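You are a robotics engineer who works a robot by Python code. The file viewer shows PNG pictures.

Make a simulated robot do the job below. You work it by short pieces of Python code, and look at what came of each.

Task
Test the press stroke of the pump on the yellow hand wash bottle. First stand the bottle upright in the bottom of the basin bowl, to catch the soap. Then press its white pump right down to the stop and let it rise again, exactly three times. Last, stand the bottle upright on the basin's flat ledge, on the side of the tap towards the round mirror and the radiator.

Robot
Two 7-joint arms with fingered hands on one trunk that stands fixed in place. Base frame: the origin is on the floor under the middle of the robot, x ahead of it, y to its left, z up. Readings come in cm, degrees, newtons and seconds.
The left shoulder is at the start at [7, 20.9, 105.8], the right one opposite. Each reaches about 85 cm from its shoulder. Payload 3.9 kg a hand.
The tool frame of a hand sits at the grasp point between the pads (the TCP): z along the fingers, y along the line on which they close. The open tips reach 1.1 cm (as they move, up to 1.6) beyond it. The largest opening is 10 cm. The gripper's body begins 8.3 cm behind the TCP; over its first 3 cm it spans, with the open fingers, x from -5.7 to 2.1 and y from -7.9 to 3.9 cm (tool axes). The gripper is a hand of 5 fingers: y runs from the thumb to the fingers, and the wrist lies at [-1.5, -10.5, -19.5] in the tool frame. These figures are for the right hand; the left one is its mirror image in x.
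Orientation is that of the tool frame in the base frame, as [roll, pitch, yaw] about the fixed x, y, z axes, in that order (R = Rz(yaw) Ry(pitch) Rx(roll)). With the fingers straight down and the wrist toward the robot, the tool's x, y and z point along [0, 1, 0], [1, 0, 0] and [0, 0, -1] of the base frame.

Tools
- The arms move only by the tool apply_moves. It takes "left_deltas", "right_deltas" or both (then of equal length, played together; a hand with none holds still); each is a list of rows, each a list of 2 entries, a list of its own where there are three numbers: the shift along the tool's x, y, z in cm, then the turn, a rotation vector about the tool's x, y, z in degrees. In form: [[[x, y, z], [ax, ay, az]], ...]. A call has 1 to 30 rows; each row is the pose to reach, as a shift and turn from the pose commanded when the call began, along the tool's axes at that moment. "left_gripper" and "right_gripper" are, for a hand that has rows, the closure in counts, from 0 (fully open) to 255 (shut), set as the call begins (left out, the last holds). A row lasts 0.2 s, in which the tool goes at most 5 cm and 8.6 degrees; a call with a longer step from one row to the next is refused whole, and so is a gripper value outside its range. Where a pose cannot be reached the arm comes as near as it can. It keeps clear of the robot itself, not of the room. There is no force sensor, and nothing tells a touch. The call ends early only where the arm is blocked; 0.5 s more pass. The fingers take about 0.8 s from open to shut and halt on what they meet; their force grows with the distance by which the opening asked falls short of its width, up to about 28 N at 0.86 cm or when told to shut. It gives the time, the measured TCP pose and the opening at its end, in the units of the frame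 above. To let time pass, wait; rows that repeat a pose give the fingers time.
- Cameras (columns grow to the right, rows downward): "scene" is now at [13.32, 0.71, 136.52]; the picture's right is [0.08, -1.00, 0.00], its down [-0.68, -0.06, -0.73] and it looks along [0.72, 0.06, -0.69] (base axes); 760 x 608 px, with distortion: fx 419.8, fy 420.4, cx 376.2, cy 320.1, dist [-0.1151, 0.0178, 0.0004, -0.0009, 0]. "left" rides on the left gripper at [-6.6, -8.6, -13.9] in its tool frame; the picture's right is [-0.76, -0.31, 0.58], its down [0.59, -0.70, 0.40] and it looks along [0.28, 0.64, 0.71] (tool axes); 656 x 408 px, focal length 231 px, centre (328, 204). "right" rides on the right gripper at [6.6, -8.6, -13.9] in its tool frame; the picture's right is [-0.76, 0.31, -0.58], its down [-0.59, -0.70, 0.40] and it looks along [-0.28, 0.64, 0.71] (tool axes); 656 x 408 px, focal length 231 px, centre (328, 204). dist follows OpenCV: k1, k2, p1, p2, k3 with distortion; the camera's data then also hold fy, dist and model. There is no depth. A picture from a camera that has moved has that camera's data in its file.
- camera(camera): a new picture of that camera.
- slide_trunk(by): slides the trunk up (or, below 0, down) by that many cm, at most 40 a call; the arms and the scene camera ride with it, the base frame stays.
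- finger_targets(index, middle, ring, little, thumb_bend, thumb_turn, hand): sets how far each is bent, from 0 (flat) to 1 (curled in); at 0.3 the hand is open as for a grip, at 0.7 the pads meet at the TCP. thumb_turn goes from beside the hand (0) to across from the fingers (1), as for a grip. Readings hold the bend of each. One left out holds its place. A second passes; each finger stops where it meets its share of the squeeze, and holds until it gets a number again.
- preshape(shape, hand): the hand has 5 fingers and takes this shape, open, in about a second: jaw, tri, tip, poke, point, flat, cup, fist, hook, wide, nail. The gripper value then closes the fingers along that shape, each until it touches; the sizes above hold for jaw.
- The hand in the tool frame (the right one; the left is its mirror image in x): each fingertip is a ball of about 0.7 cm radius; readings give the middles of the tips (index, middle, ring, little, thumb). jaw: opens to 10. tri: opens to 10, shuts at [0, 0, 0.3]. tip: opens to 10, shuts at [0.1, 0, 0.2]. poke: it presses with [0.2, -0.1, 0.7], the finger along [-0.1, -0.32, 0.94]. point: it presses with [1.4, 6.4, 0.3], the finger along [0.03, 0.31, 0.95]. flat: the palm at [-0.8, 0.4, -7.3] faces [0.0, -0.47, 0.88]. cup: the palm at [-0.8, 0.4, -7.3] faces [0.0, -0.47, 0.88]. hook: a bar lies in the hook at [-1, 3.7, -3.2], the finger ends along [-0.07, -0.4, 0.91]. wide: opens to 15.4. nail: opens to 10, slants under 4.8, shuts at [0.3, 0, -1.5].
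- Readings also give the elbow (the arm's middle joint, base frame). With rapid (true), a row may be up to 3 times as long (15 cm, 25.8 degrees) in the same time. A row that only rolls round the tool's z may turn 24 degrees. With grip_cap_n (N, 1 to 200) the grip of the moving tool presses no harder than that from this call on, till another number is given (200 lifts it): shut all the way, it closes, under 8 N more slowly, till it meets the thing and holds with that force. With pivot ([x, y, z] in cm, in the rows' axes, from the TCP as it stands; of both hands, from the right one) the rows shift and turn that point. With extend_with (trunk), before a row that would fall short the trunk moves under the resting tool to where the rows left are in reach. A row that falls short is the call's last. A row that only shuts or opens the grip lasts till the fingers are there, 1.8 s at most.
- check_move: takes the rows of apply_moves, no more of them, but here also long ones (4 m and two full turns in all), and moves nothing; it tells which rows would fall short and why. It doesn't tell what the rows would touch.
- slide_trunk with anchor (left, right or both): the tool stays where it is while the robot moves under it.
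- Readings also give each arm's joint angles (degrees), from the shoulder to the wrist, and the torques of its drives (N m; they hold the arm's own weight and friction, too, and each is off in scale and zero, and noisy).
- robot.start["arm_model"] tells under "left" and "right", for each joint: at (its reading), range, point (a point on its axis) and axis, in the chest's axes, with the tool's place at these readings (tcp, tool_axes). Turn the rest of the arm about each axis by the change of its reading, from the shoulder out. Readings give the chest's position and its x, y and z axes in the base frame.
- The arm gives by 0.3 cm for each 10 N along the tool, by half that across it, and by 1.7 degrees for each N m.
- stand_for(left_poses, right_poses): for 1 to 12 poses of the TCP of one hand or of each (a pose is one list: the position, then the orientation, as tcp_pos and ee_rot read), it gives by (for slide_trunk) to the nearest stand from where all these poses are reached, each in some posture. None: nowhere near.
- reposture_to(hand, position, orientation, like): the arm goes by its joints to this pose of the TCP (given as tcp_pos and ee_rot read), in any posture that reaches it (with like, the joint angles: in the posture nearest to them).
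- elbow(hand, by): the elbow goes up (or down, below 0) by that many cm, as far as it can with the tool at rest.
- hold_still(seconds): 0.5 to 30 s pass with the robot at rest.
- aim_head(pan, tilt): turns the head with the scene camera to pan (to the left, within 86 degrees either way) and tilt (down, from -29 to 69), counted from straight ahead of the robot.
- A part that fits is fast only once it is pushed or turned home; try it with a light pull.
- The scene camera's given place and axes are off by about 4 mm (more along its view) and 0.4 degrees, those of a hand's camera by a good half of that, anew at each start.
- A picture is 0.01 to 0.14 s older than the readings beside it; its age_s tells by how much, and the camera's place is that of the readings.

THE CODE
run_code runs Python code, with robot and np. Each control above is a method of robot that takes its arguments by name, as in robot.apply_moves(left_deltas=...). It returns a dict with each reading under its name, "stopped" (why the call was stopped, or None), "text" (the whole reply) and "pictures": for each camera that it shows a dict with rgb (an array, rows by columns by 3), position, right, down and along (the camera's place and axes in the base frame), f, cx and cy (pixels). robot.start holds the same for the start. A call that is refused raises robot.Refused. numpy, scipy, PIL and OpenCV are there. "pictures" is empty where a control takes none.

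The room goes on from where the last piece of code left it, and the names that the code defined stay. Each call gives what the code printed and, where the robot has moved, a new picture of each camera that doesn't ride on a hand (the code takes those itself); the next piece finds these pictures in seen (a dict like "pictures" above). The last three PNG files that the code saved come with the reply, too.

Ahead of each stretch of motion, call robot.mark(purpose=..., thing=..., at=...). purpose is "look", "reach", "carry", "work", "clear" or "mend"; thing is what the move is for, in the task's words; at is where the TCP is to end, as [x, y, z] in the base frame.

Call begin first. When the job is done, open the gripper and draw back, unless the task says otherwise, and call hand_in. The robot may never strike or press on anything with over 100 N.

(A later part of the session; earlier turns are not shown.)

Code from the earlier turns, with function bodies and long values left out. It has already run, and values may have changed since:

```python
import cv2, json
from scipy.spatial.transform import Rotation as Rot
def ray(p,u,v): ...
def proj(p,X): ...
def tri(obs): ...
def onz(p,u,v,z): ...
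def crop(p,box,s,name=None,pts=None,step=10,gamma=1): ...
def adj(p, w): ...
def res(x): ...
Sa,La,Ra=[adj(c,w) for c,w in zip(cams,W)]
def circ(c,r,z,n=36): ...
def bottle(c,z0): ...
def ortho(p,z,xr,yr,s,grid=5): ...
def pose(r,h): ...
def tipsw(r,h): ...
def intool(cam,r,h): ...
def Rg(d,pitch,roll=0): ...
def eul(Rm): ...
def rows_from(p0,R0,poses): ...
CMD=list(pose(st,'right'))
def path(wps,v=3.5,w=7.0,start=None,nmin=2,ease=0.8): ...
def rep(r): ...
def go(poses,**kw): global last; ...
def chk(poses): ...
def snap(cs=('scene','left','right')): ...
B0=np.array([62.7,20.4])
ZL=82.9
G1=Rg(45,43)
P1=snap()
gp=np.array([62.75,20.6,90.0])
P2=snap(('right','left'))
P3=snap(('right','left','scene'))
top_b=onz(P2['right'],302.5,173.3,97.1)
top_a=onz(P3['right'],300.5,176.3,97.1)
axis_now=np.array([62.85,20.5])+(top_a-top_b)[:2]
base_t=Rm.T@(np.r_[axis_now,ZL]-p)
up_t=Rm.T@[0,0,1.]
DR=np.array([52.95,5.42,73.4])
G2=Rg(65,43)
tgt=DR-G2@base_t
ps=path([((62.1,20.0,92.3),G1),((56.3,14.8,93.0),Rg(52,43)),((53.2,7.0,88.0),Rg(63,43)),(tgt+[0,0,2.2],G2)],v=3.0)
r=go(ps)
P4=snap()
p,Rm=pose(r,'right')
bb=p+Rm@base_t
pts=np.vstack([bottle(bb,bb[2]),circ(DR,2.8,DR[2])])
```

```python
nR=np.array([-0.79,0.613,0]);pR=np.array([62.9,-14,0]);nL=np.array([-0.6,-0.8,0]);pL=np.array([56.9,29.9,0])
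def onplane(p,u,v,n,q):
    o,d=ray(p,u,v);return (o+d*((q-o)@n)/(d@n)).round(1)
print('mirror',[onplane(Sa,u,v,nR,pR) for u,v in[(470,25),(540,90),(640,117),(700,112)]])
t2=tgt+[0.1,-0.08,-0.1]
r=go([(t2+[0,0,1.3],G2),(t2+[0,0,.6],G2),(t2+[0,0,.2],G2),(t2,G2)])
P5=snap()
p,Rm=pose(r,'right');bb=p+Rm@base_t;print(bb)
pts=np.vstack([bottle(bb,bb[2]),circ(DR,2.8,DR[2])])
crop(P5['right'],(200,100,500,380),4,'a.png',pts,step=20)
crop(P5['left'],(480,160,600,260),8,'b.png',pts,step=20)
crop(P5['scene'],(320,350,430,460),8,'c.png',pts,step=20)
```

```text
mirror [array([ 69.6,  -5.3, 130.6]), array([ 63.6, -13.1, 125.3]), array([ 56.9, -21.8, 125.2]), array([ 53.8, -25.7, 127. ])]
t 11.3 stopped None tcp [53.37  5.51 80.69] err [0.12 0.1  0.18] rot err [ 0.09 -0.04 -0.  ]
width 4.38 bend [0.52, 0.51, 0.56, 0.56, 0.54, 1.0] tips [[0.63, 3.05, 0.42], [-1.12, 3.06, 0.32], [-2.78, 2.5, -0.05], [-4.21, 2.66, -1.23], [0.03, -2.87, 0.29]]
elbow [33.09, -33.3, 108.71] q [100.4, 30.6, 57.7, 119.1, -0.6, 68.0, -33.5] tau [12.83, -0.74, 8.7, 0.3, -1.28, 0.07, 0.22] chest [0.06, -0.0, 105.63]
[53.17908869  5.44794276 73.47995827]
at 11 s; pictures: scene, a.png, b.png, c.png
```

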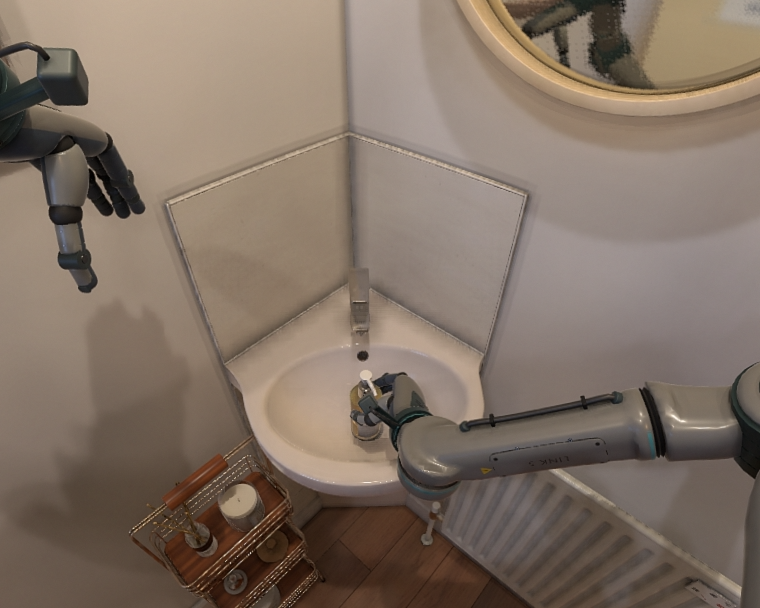

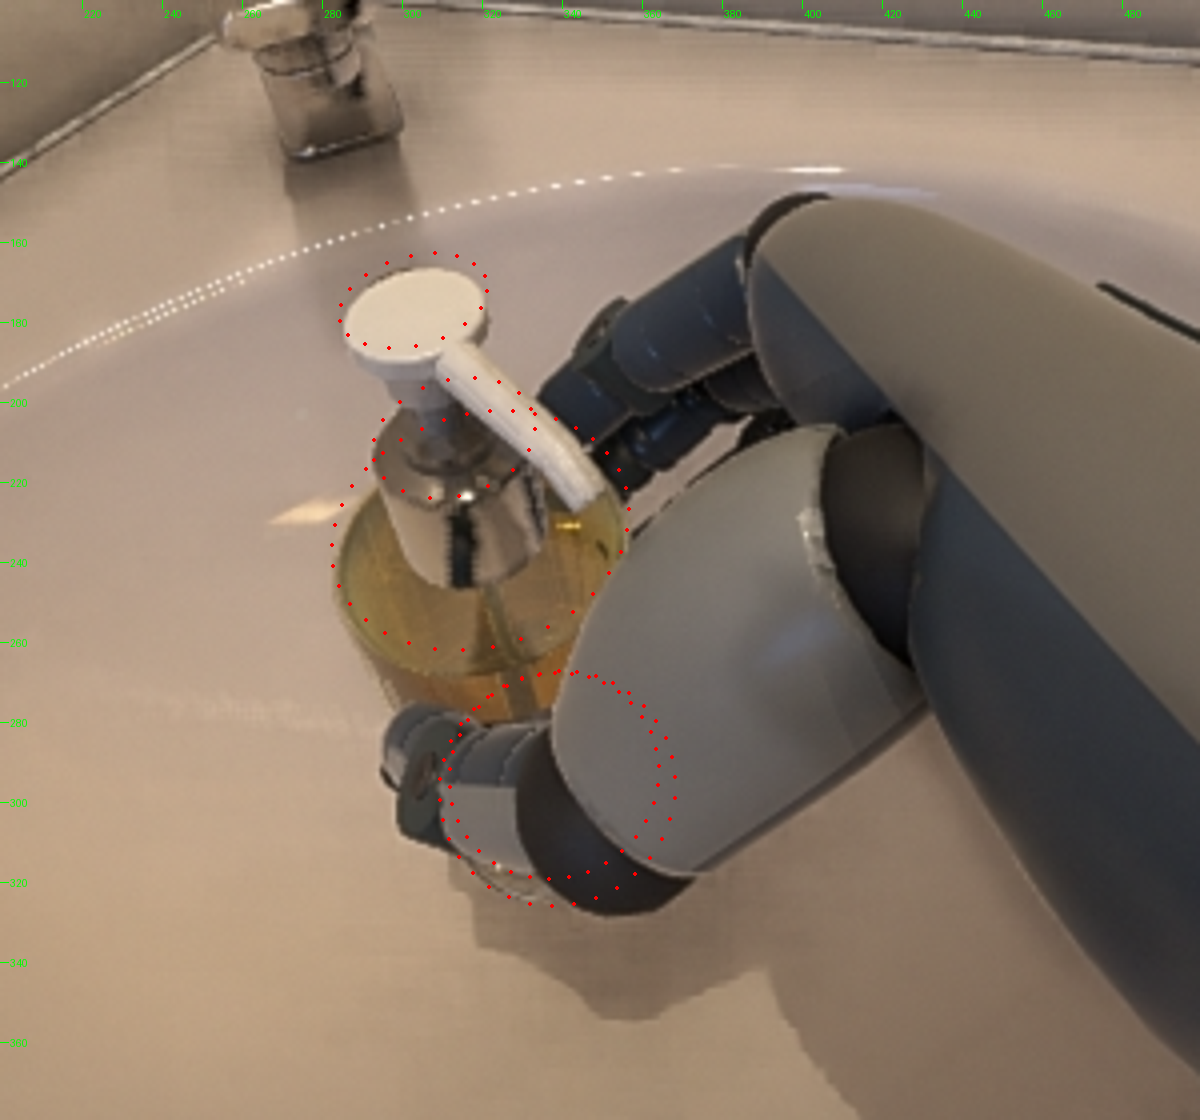

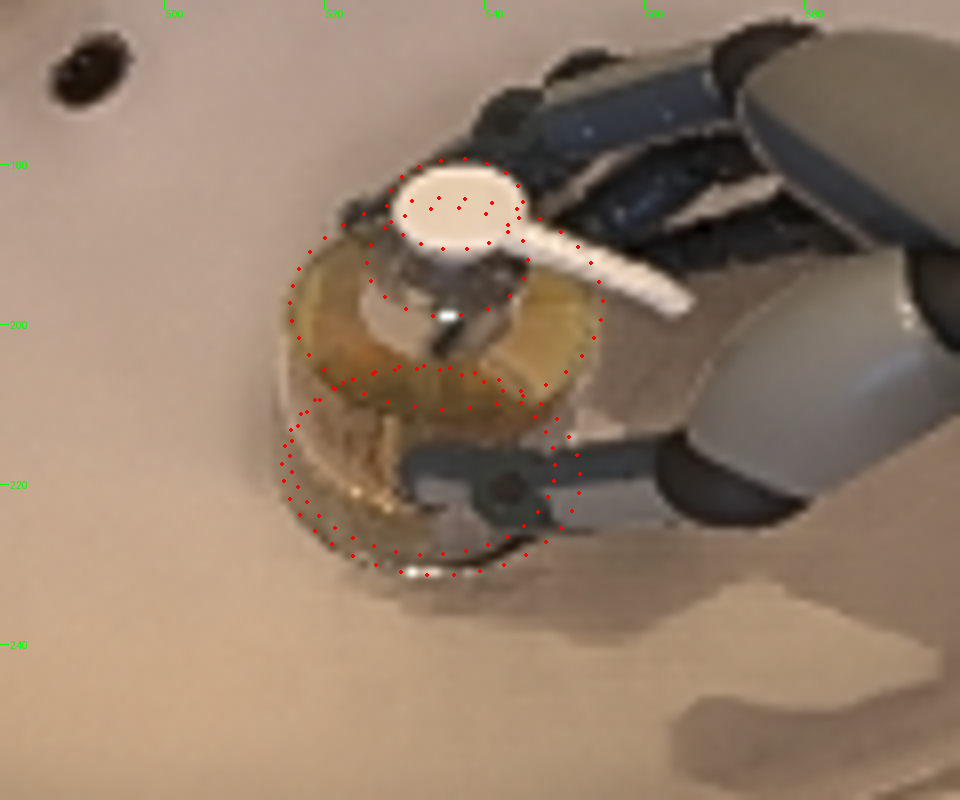

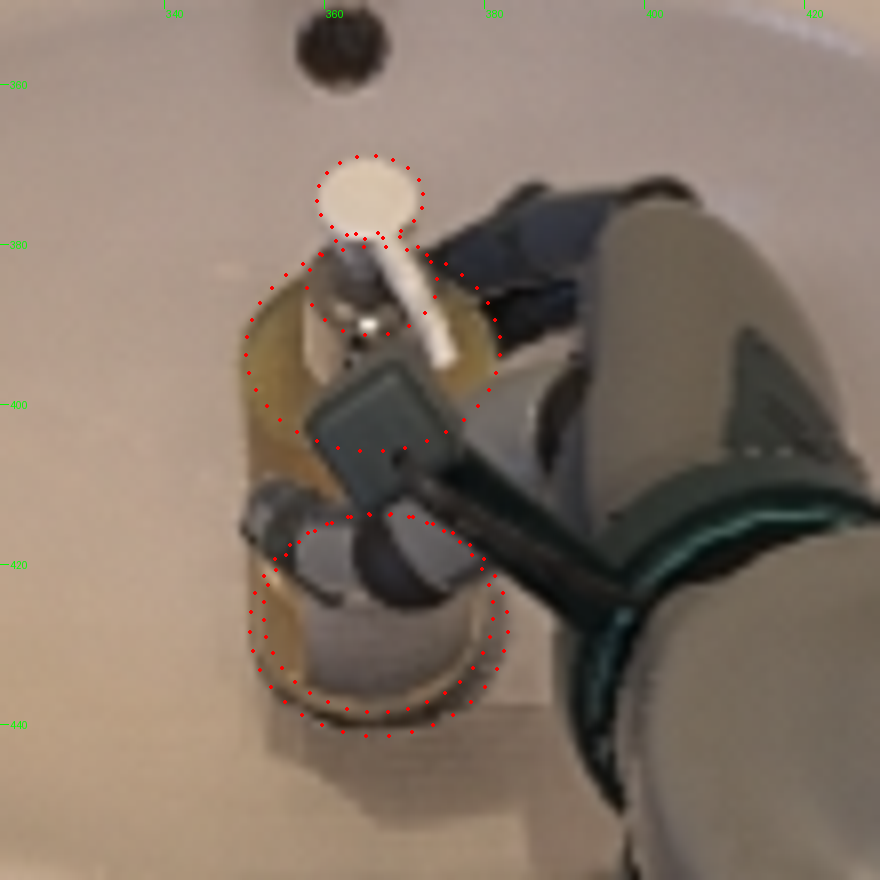

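```python
t3=t2+[-0.08,-0.03,-0.33]
r=go([(t3,G2)])
P6=snap()
def flow(a,b,box):
    x0,y0,x1,y1=box
    A=cv2.cvtColor(a['rgb'],cv2.COLOR_RGB2GRAY).astype(np.float32);B=cv2.cvtColor(b['rgb'],cv2.COLOR_RGB2GRAY).astype(np.float32)
    T=A[y0:y1,x0:x1];m=cv2.matchTemplate(B[max(0,y0-25):y1+25,x0-25:x1+25],T,cv2.TM_CCOEFF_NORMED);_,mv,_,(u,v)=cv2.minMaxLoc(m)
    M=np.array([[1,0,x0-25+u],[0,1,max(0,y0-25)+v]],np.float32)
    try: cc,M=cv2.findTransformECC(T,B,M,cv2.MOTION_TRANSLATION,(3,100,1e-5),None,1)
    except Exception as e: cc=-1
    return (M[:,2]-[x0,y0]).round(2),round(cc,3)
print('pump in hand',flow(P4['right'],P5['right'],(283,165,325,200)),flow(P5['right'],P6['right'],(283,165,325,200)))
print('tap',flow(P5['right'],P6['right'],(250,80,305,145)))
for c,b1,b2 in [('scene',(355,366,376,380),(352,346,372,364)),('left',(526,177,548,192),(482,160,500,177))]:
    print(c,flow(P5[c],P6[c],b1),flow(P5[c],P6[c],b2))
crop(P6['right'],(200,100,500,380),4,'a.png',step=20)
crop(P6['scene'],(320,350,430,460),8,'c.png',step=20)
```

```text
t 11.8 stopped None tcp [53.2   5.51 80.5 ] err [0.03 0.13 0.32] rot err [ 0.12 -0.21  0.15]
width 4.35 bend [0.52, 0.51, 0.56, 0.56, 0.54, 1.0] tips [[0.75, 3.03, 0.35], [-1.12, 3.06, 0.32], [-2.78, 2.5, -0.05], [-4.21, 2.66, -1.23], [0.08, -2.94, 0.28]]
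elbow [32.89, -33.73, 108.38] q [100.2, 30.7, 57.5, 119.1, -1.3, 68.0, -33.2] tau [10.99, -0.59, 5.87, 1.22, -0.5, 0.15, 0.04] chest [0.01, -0.0, 105.65]
pump in hand (array([ 0.1 , -0.03]), 0.972) (array([-1.25, -2.27]), 0.987)
tap (array([-0.77, -0.97]), 0.955)
scene (array([ 0.26, -0.03]), 0.988) (array([0.08, 0.01]), 0.996)
left (array([-0.17, -0.16]), 0.989) (array([-0.12, -0.02]), 0.994)
at 12 s; pictures: scene, a.png, c.png
```

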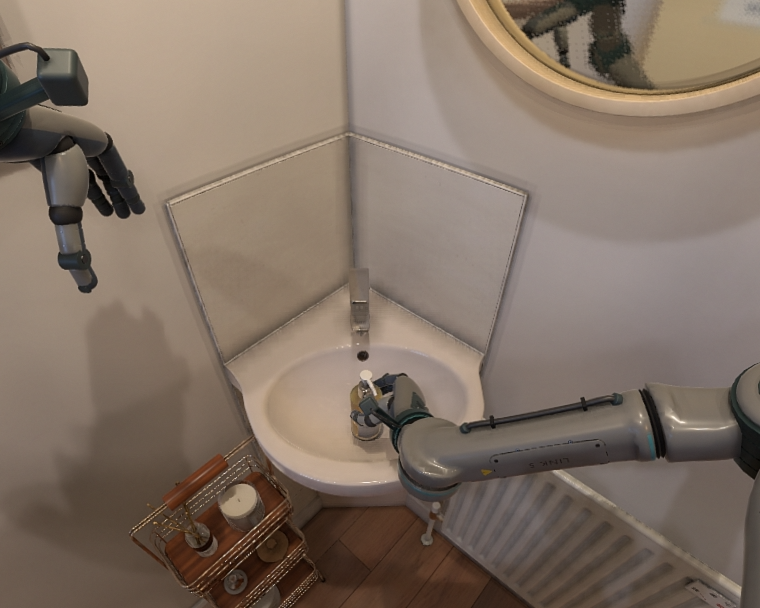

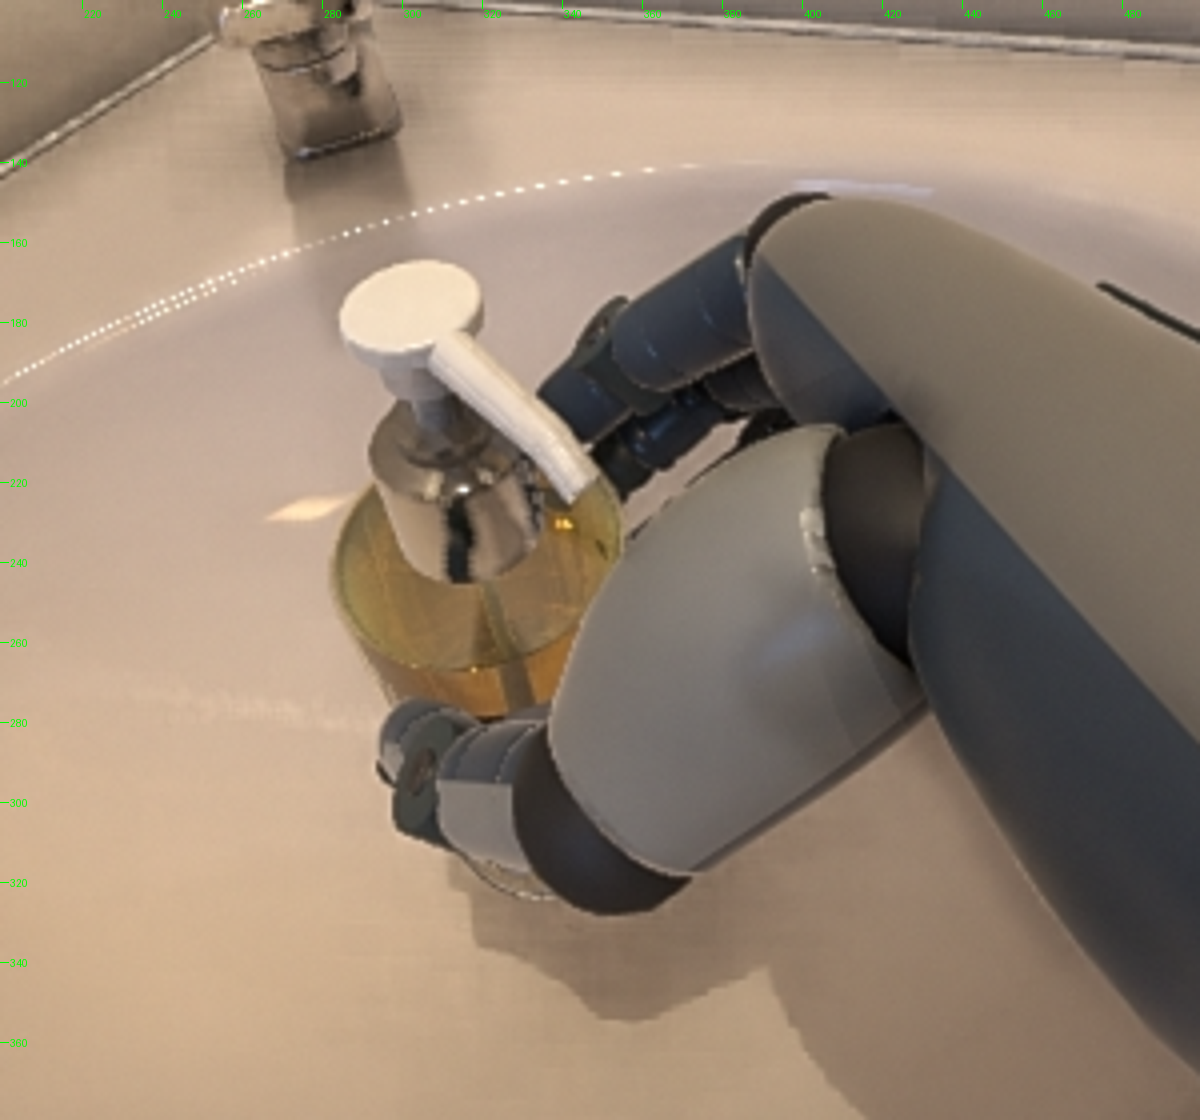

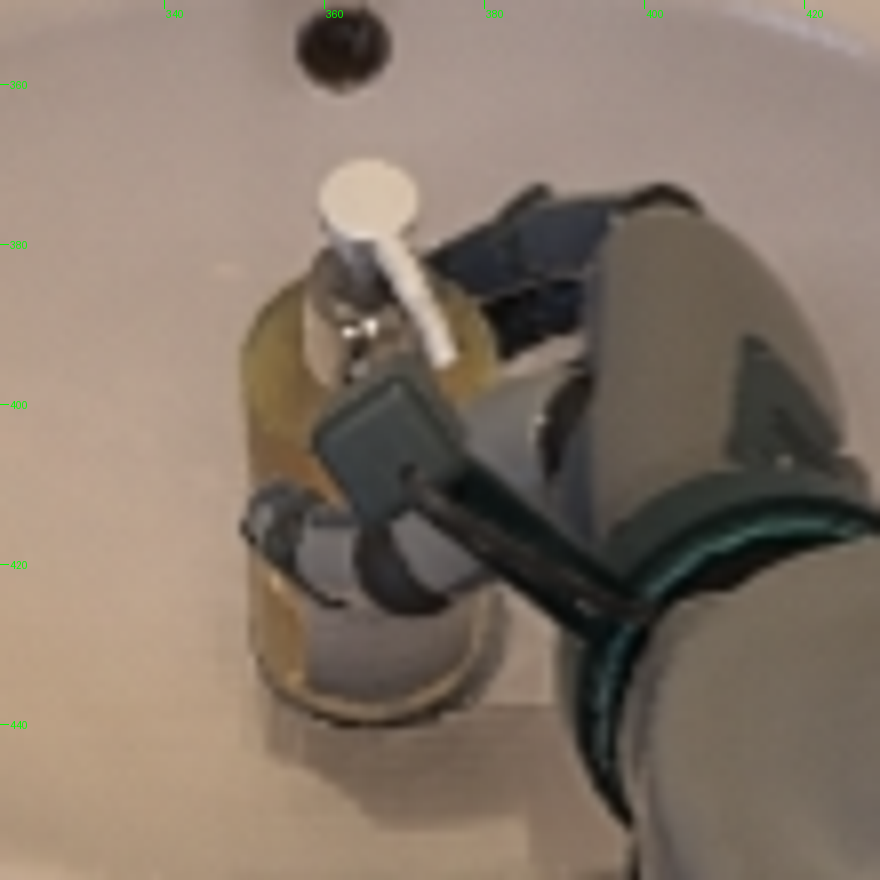

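```python
fdir=np.array([-0.1,-0.32,0.94]);fdir/=np.linalg.norm(fdir);ptip=np.array([0.2,-0.1,0.7])
def Rpoke(d):
    R0=Rg(d,90);a=R0@fdir;ax=np.cross(a,[0,0,-1.]);return Rot.from_rotvec(ax/np.linalg.norm(ax)*np.arcsin(np.linalg.norm(ax))).as_matrix()@R0
GP=Rpoke(85);print(GP.round(2),GP@fdir)
top,e=tri([(P6['scene'],365.5,374.2),(P6['left'],536.8,185.0),(P6['right'],301.8,175.3)]);print(top,e)
hov=np.array([53.1,5.55,87.65+4.5])-GP@ptip
robot.mark(purpose='clear',thing='yellow hand wash bottle',at=hov.round(1).tolist())
r=go([(t3+[0,0,0.15],G2)],right_gripper=32)
P7=snap()
crop(P7['right'],(200,100,500,380),4,'a.png',step=20)
crop(P7['scene'],(320,350,430,460),8,'c.png',step=20)
ps=path([((52.6,4.3,84.5),Rg(65,45)),((52.5,4.2,89.5),Rot.from_rotvec(0.45*Rot.from_matrix(GP@G2.T).as_rotvec()).as_matrix()@G2),(hov,GP)],v=3,w=7.5)
for a,b in ps: print(a.round(1),(b.T@(top-a)).round(1))
chk(ps)
```

```text
[[ 0.07  0.94  0.33]
 [ 0.99 -0.1   0.07]
 [ 0.1   0.32 -0.94]] [-4.89667589e-17 -1.17233222e-17 -1.00000000e+00]
[53.09  5.48 87.55] [[0.1, 0.5], [-0.7, 0.5], [0.9, -2.3]]
t 12.5 stopped None tcp [53.15  5.51 80.49] err [-0.02  0.13  0.16] rot err [ 0.12  0.02 -0.03]
width 5.25 bend [0.48, 0.48, 0.53, 0.53, 0.5, 1.0] tips [[0.75, 3.43, 0.53], [-1.07, 3.56, 0.38], [-2.8, 2.87, 0.01], [-4.11, 3.08, -1.17], [0.07, -3.3, 0.33]]
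elbow [32.89, -33.73, 108.38] q [100.2, 30.6, 57.5, 119.2, -1.1, 68.1, -33.2] tau [12.09, -1.2, 7.83, 0.2, -0.96, 0.01, 0.13] chest [0.04, -0.01, 105.62]
[53.   5.1 81.4] [ 4.7 -0.1 -3.9]
[52.7  4.5 83.6] [ 3.6 -0.1 -2. ]
[52.5  4.1 85.9] [ 2.2  0.  -0.2]
[52.4  4.  87.8] [1.1 0.  1.2]
[52.5  4.2 89.3] [ 0.3 -0.1  2.2]
[52.6  4.4 90.5] [-0.1 -0.5  3.1]
[52.7  4.7 91.5] [-0.3 -0.8  3.9]
[52.8  5.  92.1] [-0.4 -1.2  4.5]
[52.9  5.2 92.6] [-0.4 -1.4  4.8]
[53.   5.3 92.8] [-0.3 -1.6  5. ]
10 every row is in reach
right fingertips at the last pose, as now bent (base frame): [[57.9, 5.5, 94.4], [57.8, 3.8, 94.0], [57.2, 2.1, 94.1], [56.7, 0.5, 95.7], [48.5, 5.9, 91.0]]
at 13 s; pictures: scene, a.png, c.png
```

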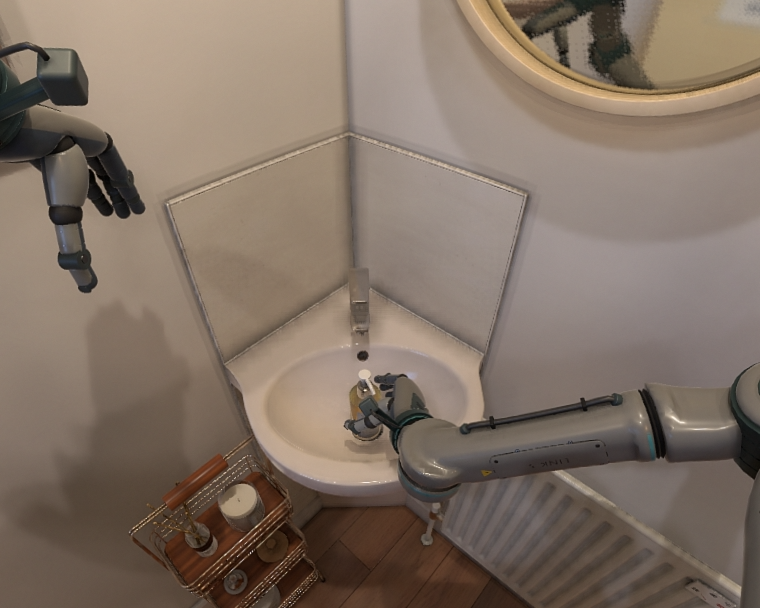

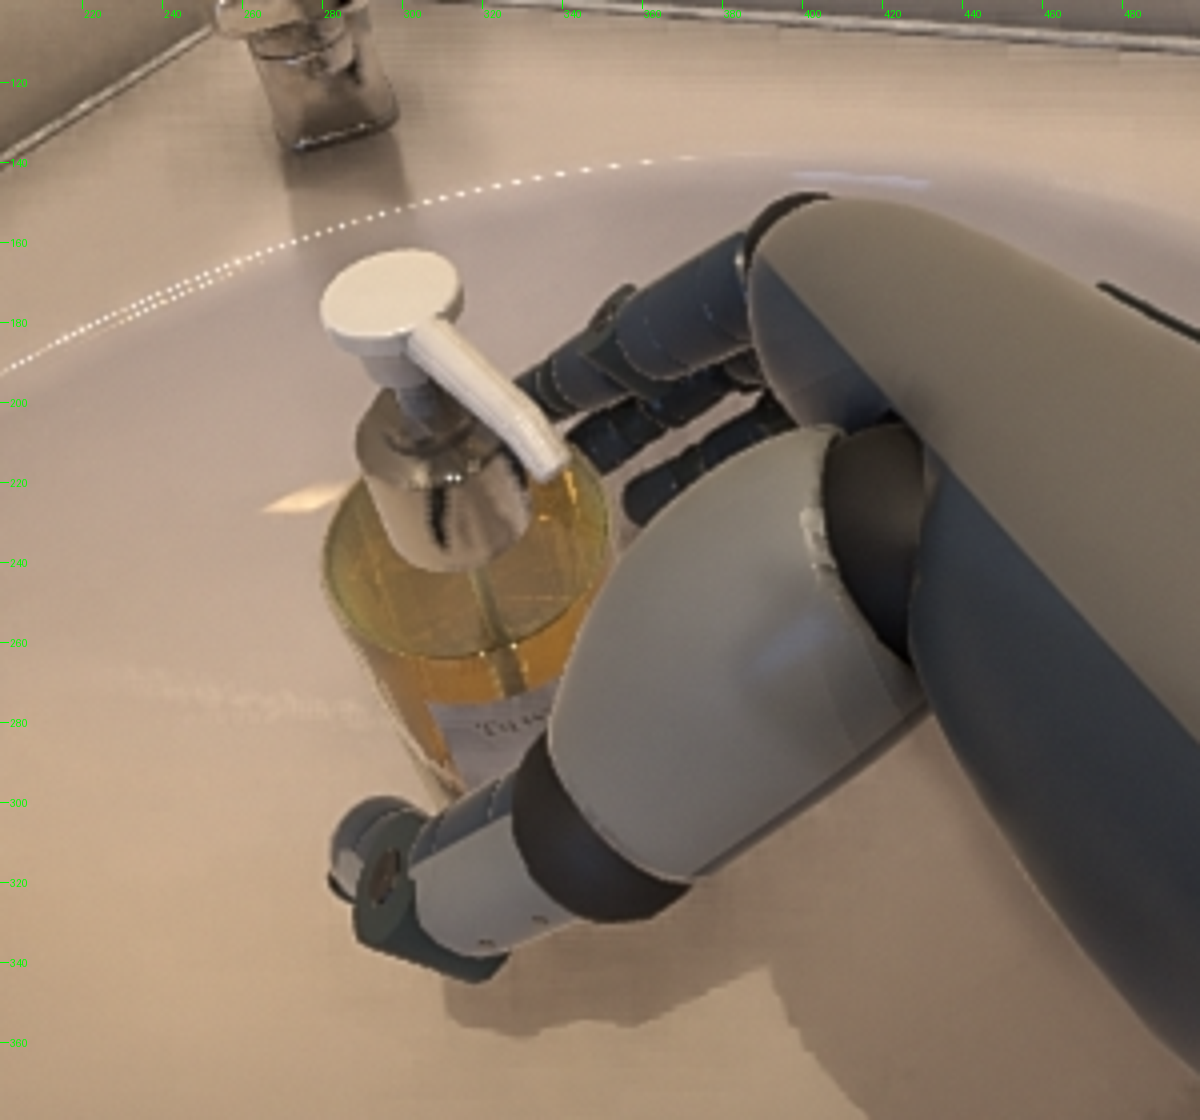

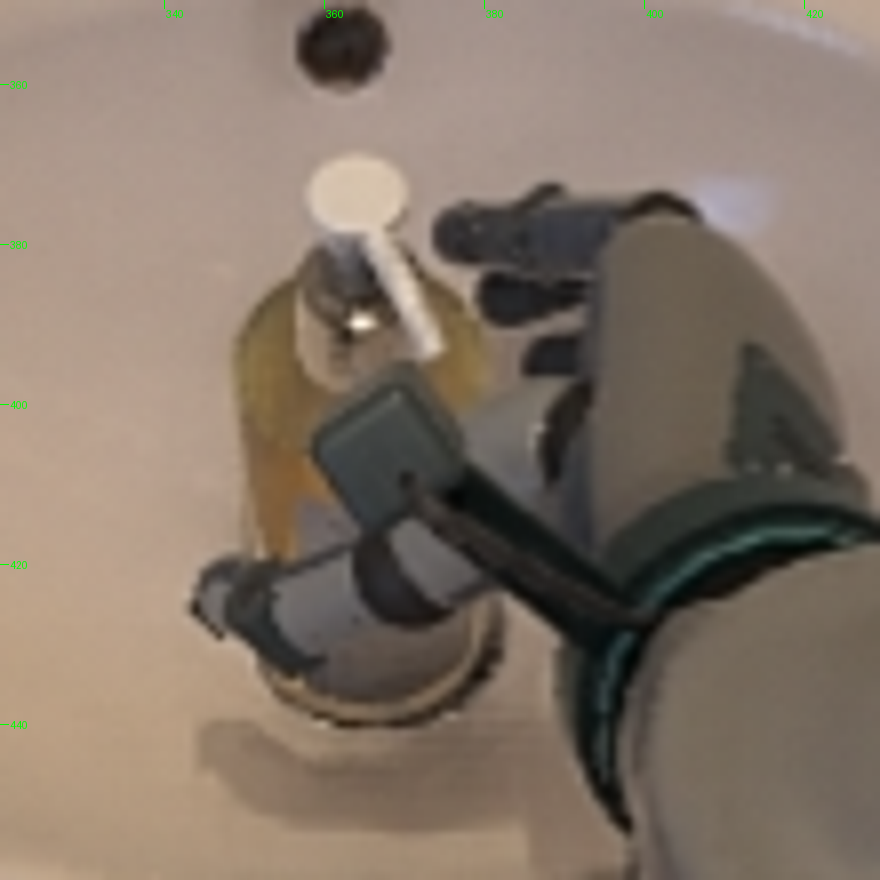

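```python
top,e=tri([(P7['scene'],364.2,373.7),(P7['left'],535.6,184.6),(P7['right'],296.8,172.3)]);print(top,e)
hov=np.array([53.15,5.7,87.6+4.2])-GP@ptip
ps=path([((52.6,4.3,84.5),Rg(65,45)),((52.5,4.2,89.5),Rot.from_rotvec(0.45*Rot.from_matrix(GP@G2.T).as_rotvec()).as_matrix()@G2),(hov,GP)],v=3,w=7.5)
robot.mark(purpose='reach',thing='white pump of the hand wash bottle',at=hov.round(1).tolist())
r=go(ps,grip_cap_n=200)
P8a=snap()
r=robot.preshape(shape='poke',hand='right');last=r;rep(r);print(r['text'])
P8=snap()
pts=np.vstack([bottle(top,73.45),tipsw(r,'right')])
crop(P8['right'],(200,100,500,380),4,'a.png',pts,step=20)
crop(P8['left'],(480,130,620,260),7,'b.png',pts,step=20)
crop(P8a['right'],(200,100,500,380),4,'c.png',bottle(top,73.45),step=20)
```

```text
[53.19  5.62 87.56] [[0.4, 0.4], [-0.9, 0.9], [1.0, -2.8]]
t 15.1 stopped None tcp [53.01  5.43 92.46] err [ 0.01 -0.01 -0.01] rot err [ 0.05 -0.    0.15]
width 8.84 bend [0.35, 0.35, 0.35, 0.37, 0.35, 0.98] tips [[0.67, 5.07, 0.16], [-1.13, 5.06, 0.43], [-2.87, 5.15, 0.02], [-4.34, 4.94, -1.88], [0.02, -5.21, 0.22]]
elbow [29.38, -25.44, 123.58] q [131.5, 13.7, 57.8, 115.7, 37.5, 78.2, -82.4] tau [11.77, 1.98, 6.38, -4.42, -0.99, 0.13, 0.17] chest [-0.0, 0.01, 105.66]
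t 16.7 stopped None tcp [52.99  5.42 92.44] err [-0.01 -0.02 -0.03] rot err [0.06 0.1  0.16]
width 0.0 bend [0.73, 0.86, 0.91, 0.9, 1.0, 0.94] tips [[0.24, 0.38, 0.03], [-0.88, -0.84, -2.56], [-2.4, -1.44, -3.66], [-3.75, -1.35, -4.08], [1.06, 0.05, -3.69]]
elbow [29.56, -25.42, 123.4] q [131.5, 13.8, 57.9, 115.8, 37.5, 78.1, -82.3] tau [12.05, 1.93, 6.22, -4.07, -0.87, 0.13, 0.13] chest [-0.0, -0.0, 105.67]
time: 16.7
left_tcp_pos: [42.13, 26.79, 117.49]
left_ee_rot: [180.0, 0.0, 100.4]
left_width: 10.0
left_shape: jaw
left_bend: [0.3, 0.3, 0.3, 0.3, 0.3, 0.98]
left_fingertips: [[-0.61, 5.46, 0.01], [1.13, 5.72, 0.42], [2.86, 5.84, -0.01], [4.29, 5.3, -2.03], [0.03, -5.73, 0.34]]
left_joint angles: [169.7, 66.6, 58.4, 111.8, -36.5, -118.8, 89.2]
left_joint torques: [7.13, -7.35, 6.1, -3.69, -0.6, 0.06, 0.0]
left_elbow: [11.07, 46.2, 118.74]
right_tcp_pos: [52.99, 5.42, 92.44]
right_ee_rot: [161.3, -5.8, 86.1]
right_width: 0.0
right_shape: poke
right_bend: [0.73, 0.86, 0.91, 0.9, 1.0, 0.94]
right_fingertips: [[0.24, 0.38, 0.03], [-0.88, -0.84, -2.56], [-2.4, -1.44, -3.66], [-3.75, -1.35, -4.08], [1.06, 0.05, -3.69]]
right_joint angles: [131.5, 13.8, 57.9, 115.8, 37.5, 78.1, -82.3]
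right_joint torques: [12.05, 1.93, 6.22, -4.07, -0.87, 0.13, 0.13]
right_elbow: [29.56, -25.42, 123.4]
trunk travel left (down, up): [-70.0, 14.0]
chest position: [-0.0, -0.0, 105.67]
chest axes: [[1.0, 0.0, 0.0], [0.0, 1.0, 0.0], [0.0, 0.0, 1.0]]
head pan, tilt: [4.9, 43.4]
at 17 s; pictures: scene, a.png, b.png, c.png
```

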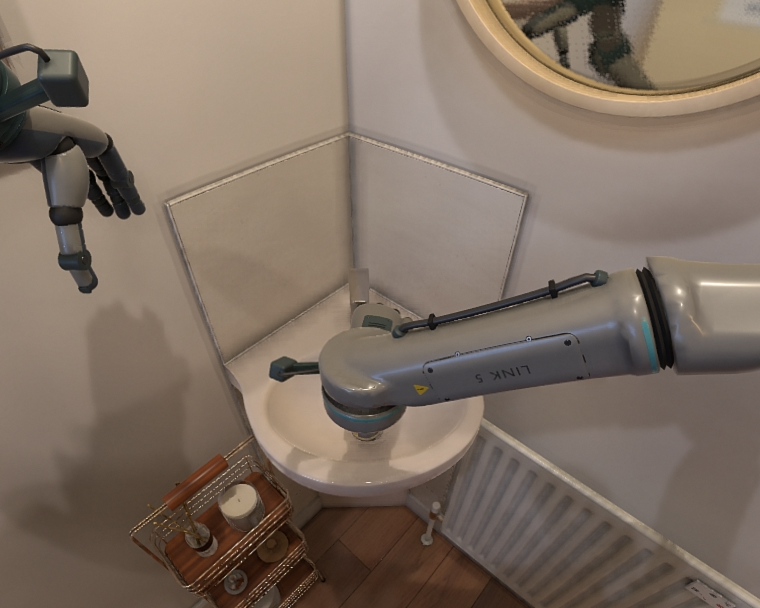

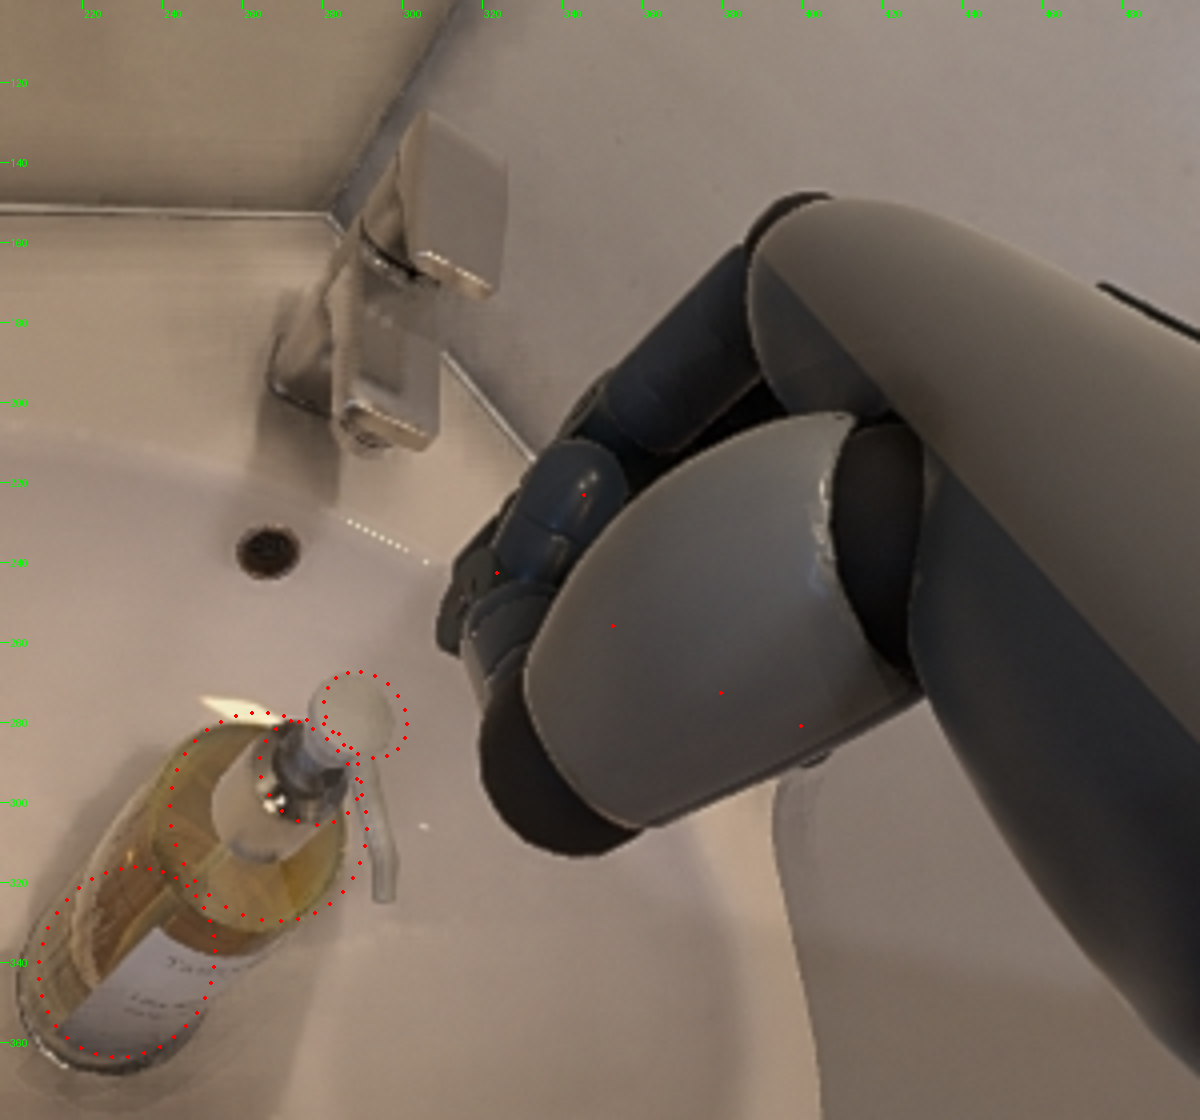

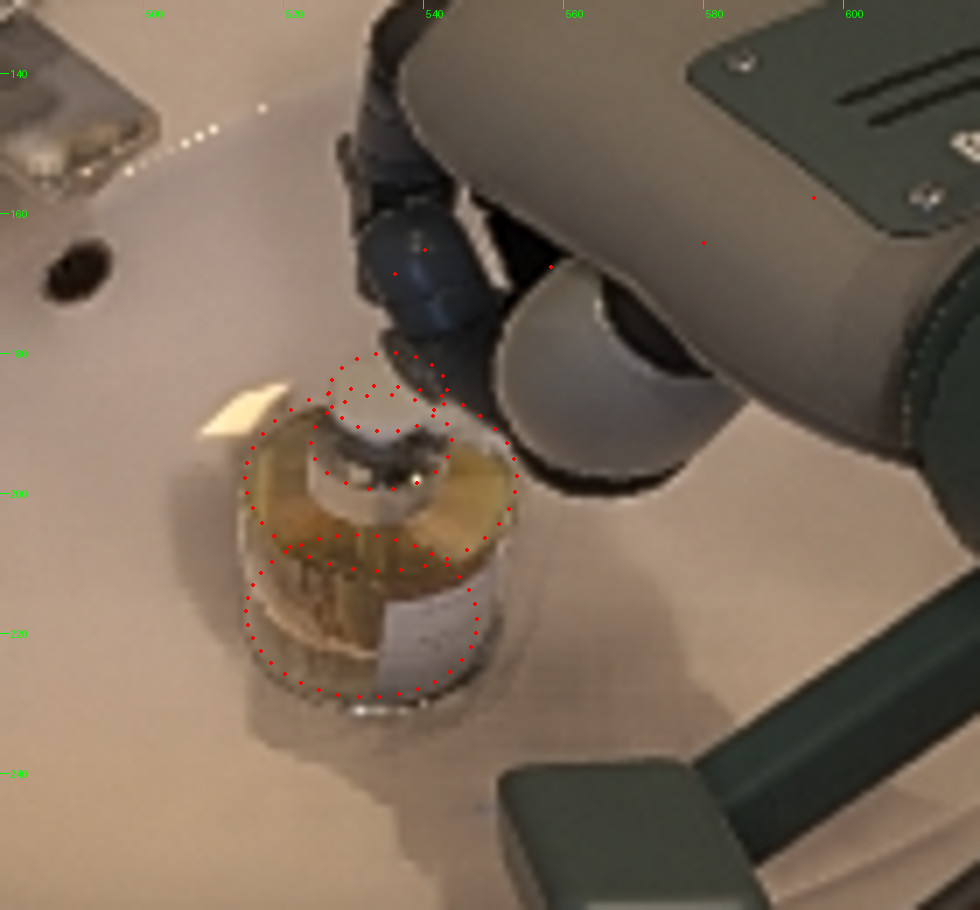

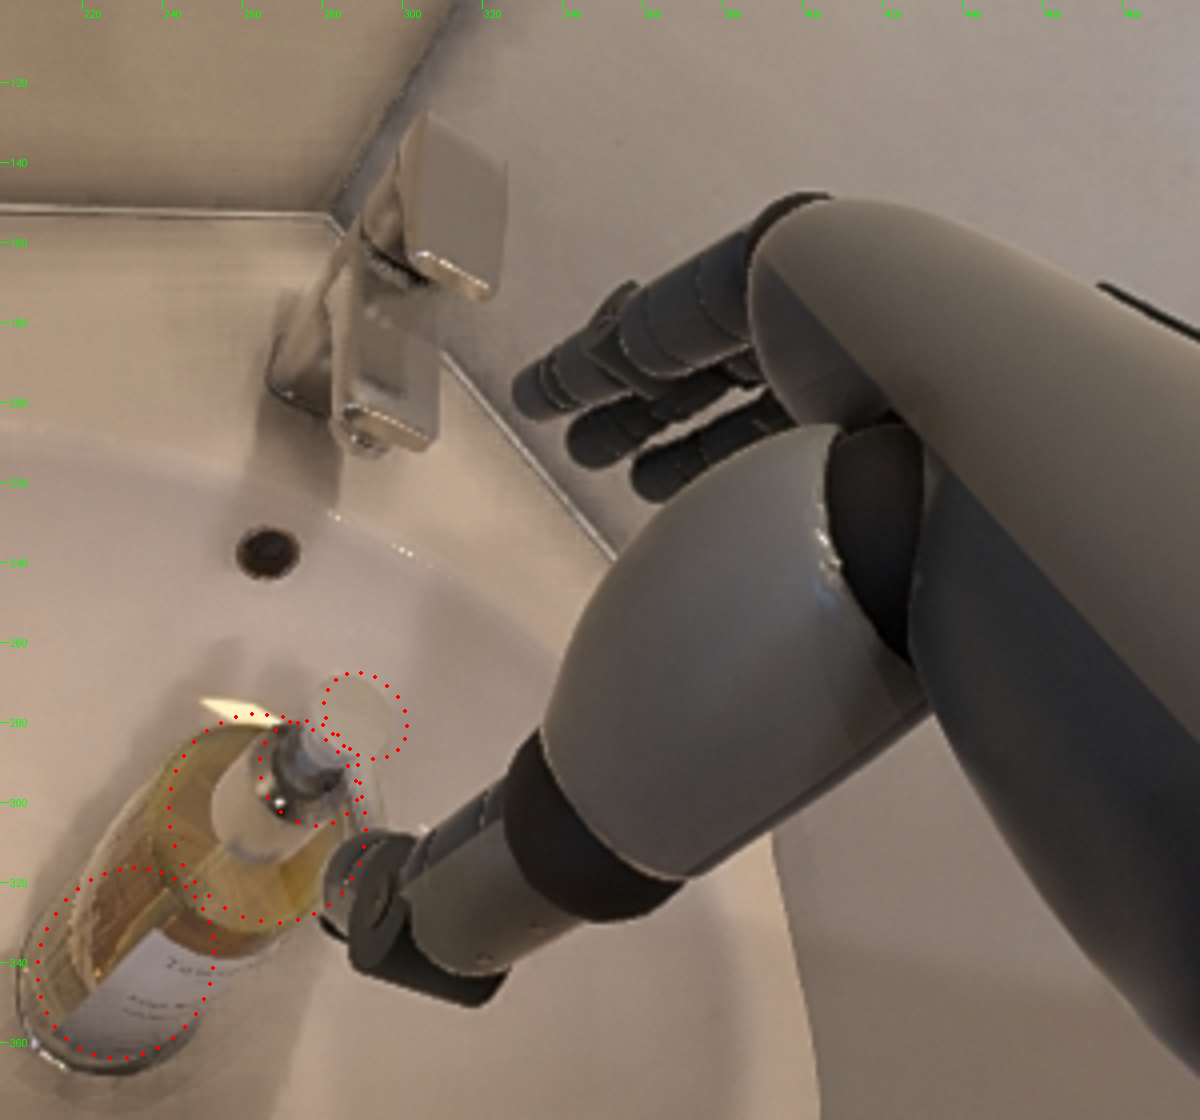

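```python
crop(P8['right'],(240,200,340,340),8,'a.png',step=10,gamma=.8)
crop(P8['right'],(255,115,345,225),9,'b.png',step=10,gamma=.8)
crop(P1['right'],(300,145,400,245),9,'c.png',step=10,gamma=.8)
```

```text
at 17 s; pictures: a.png, b.png, c.png
```

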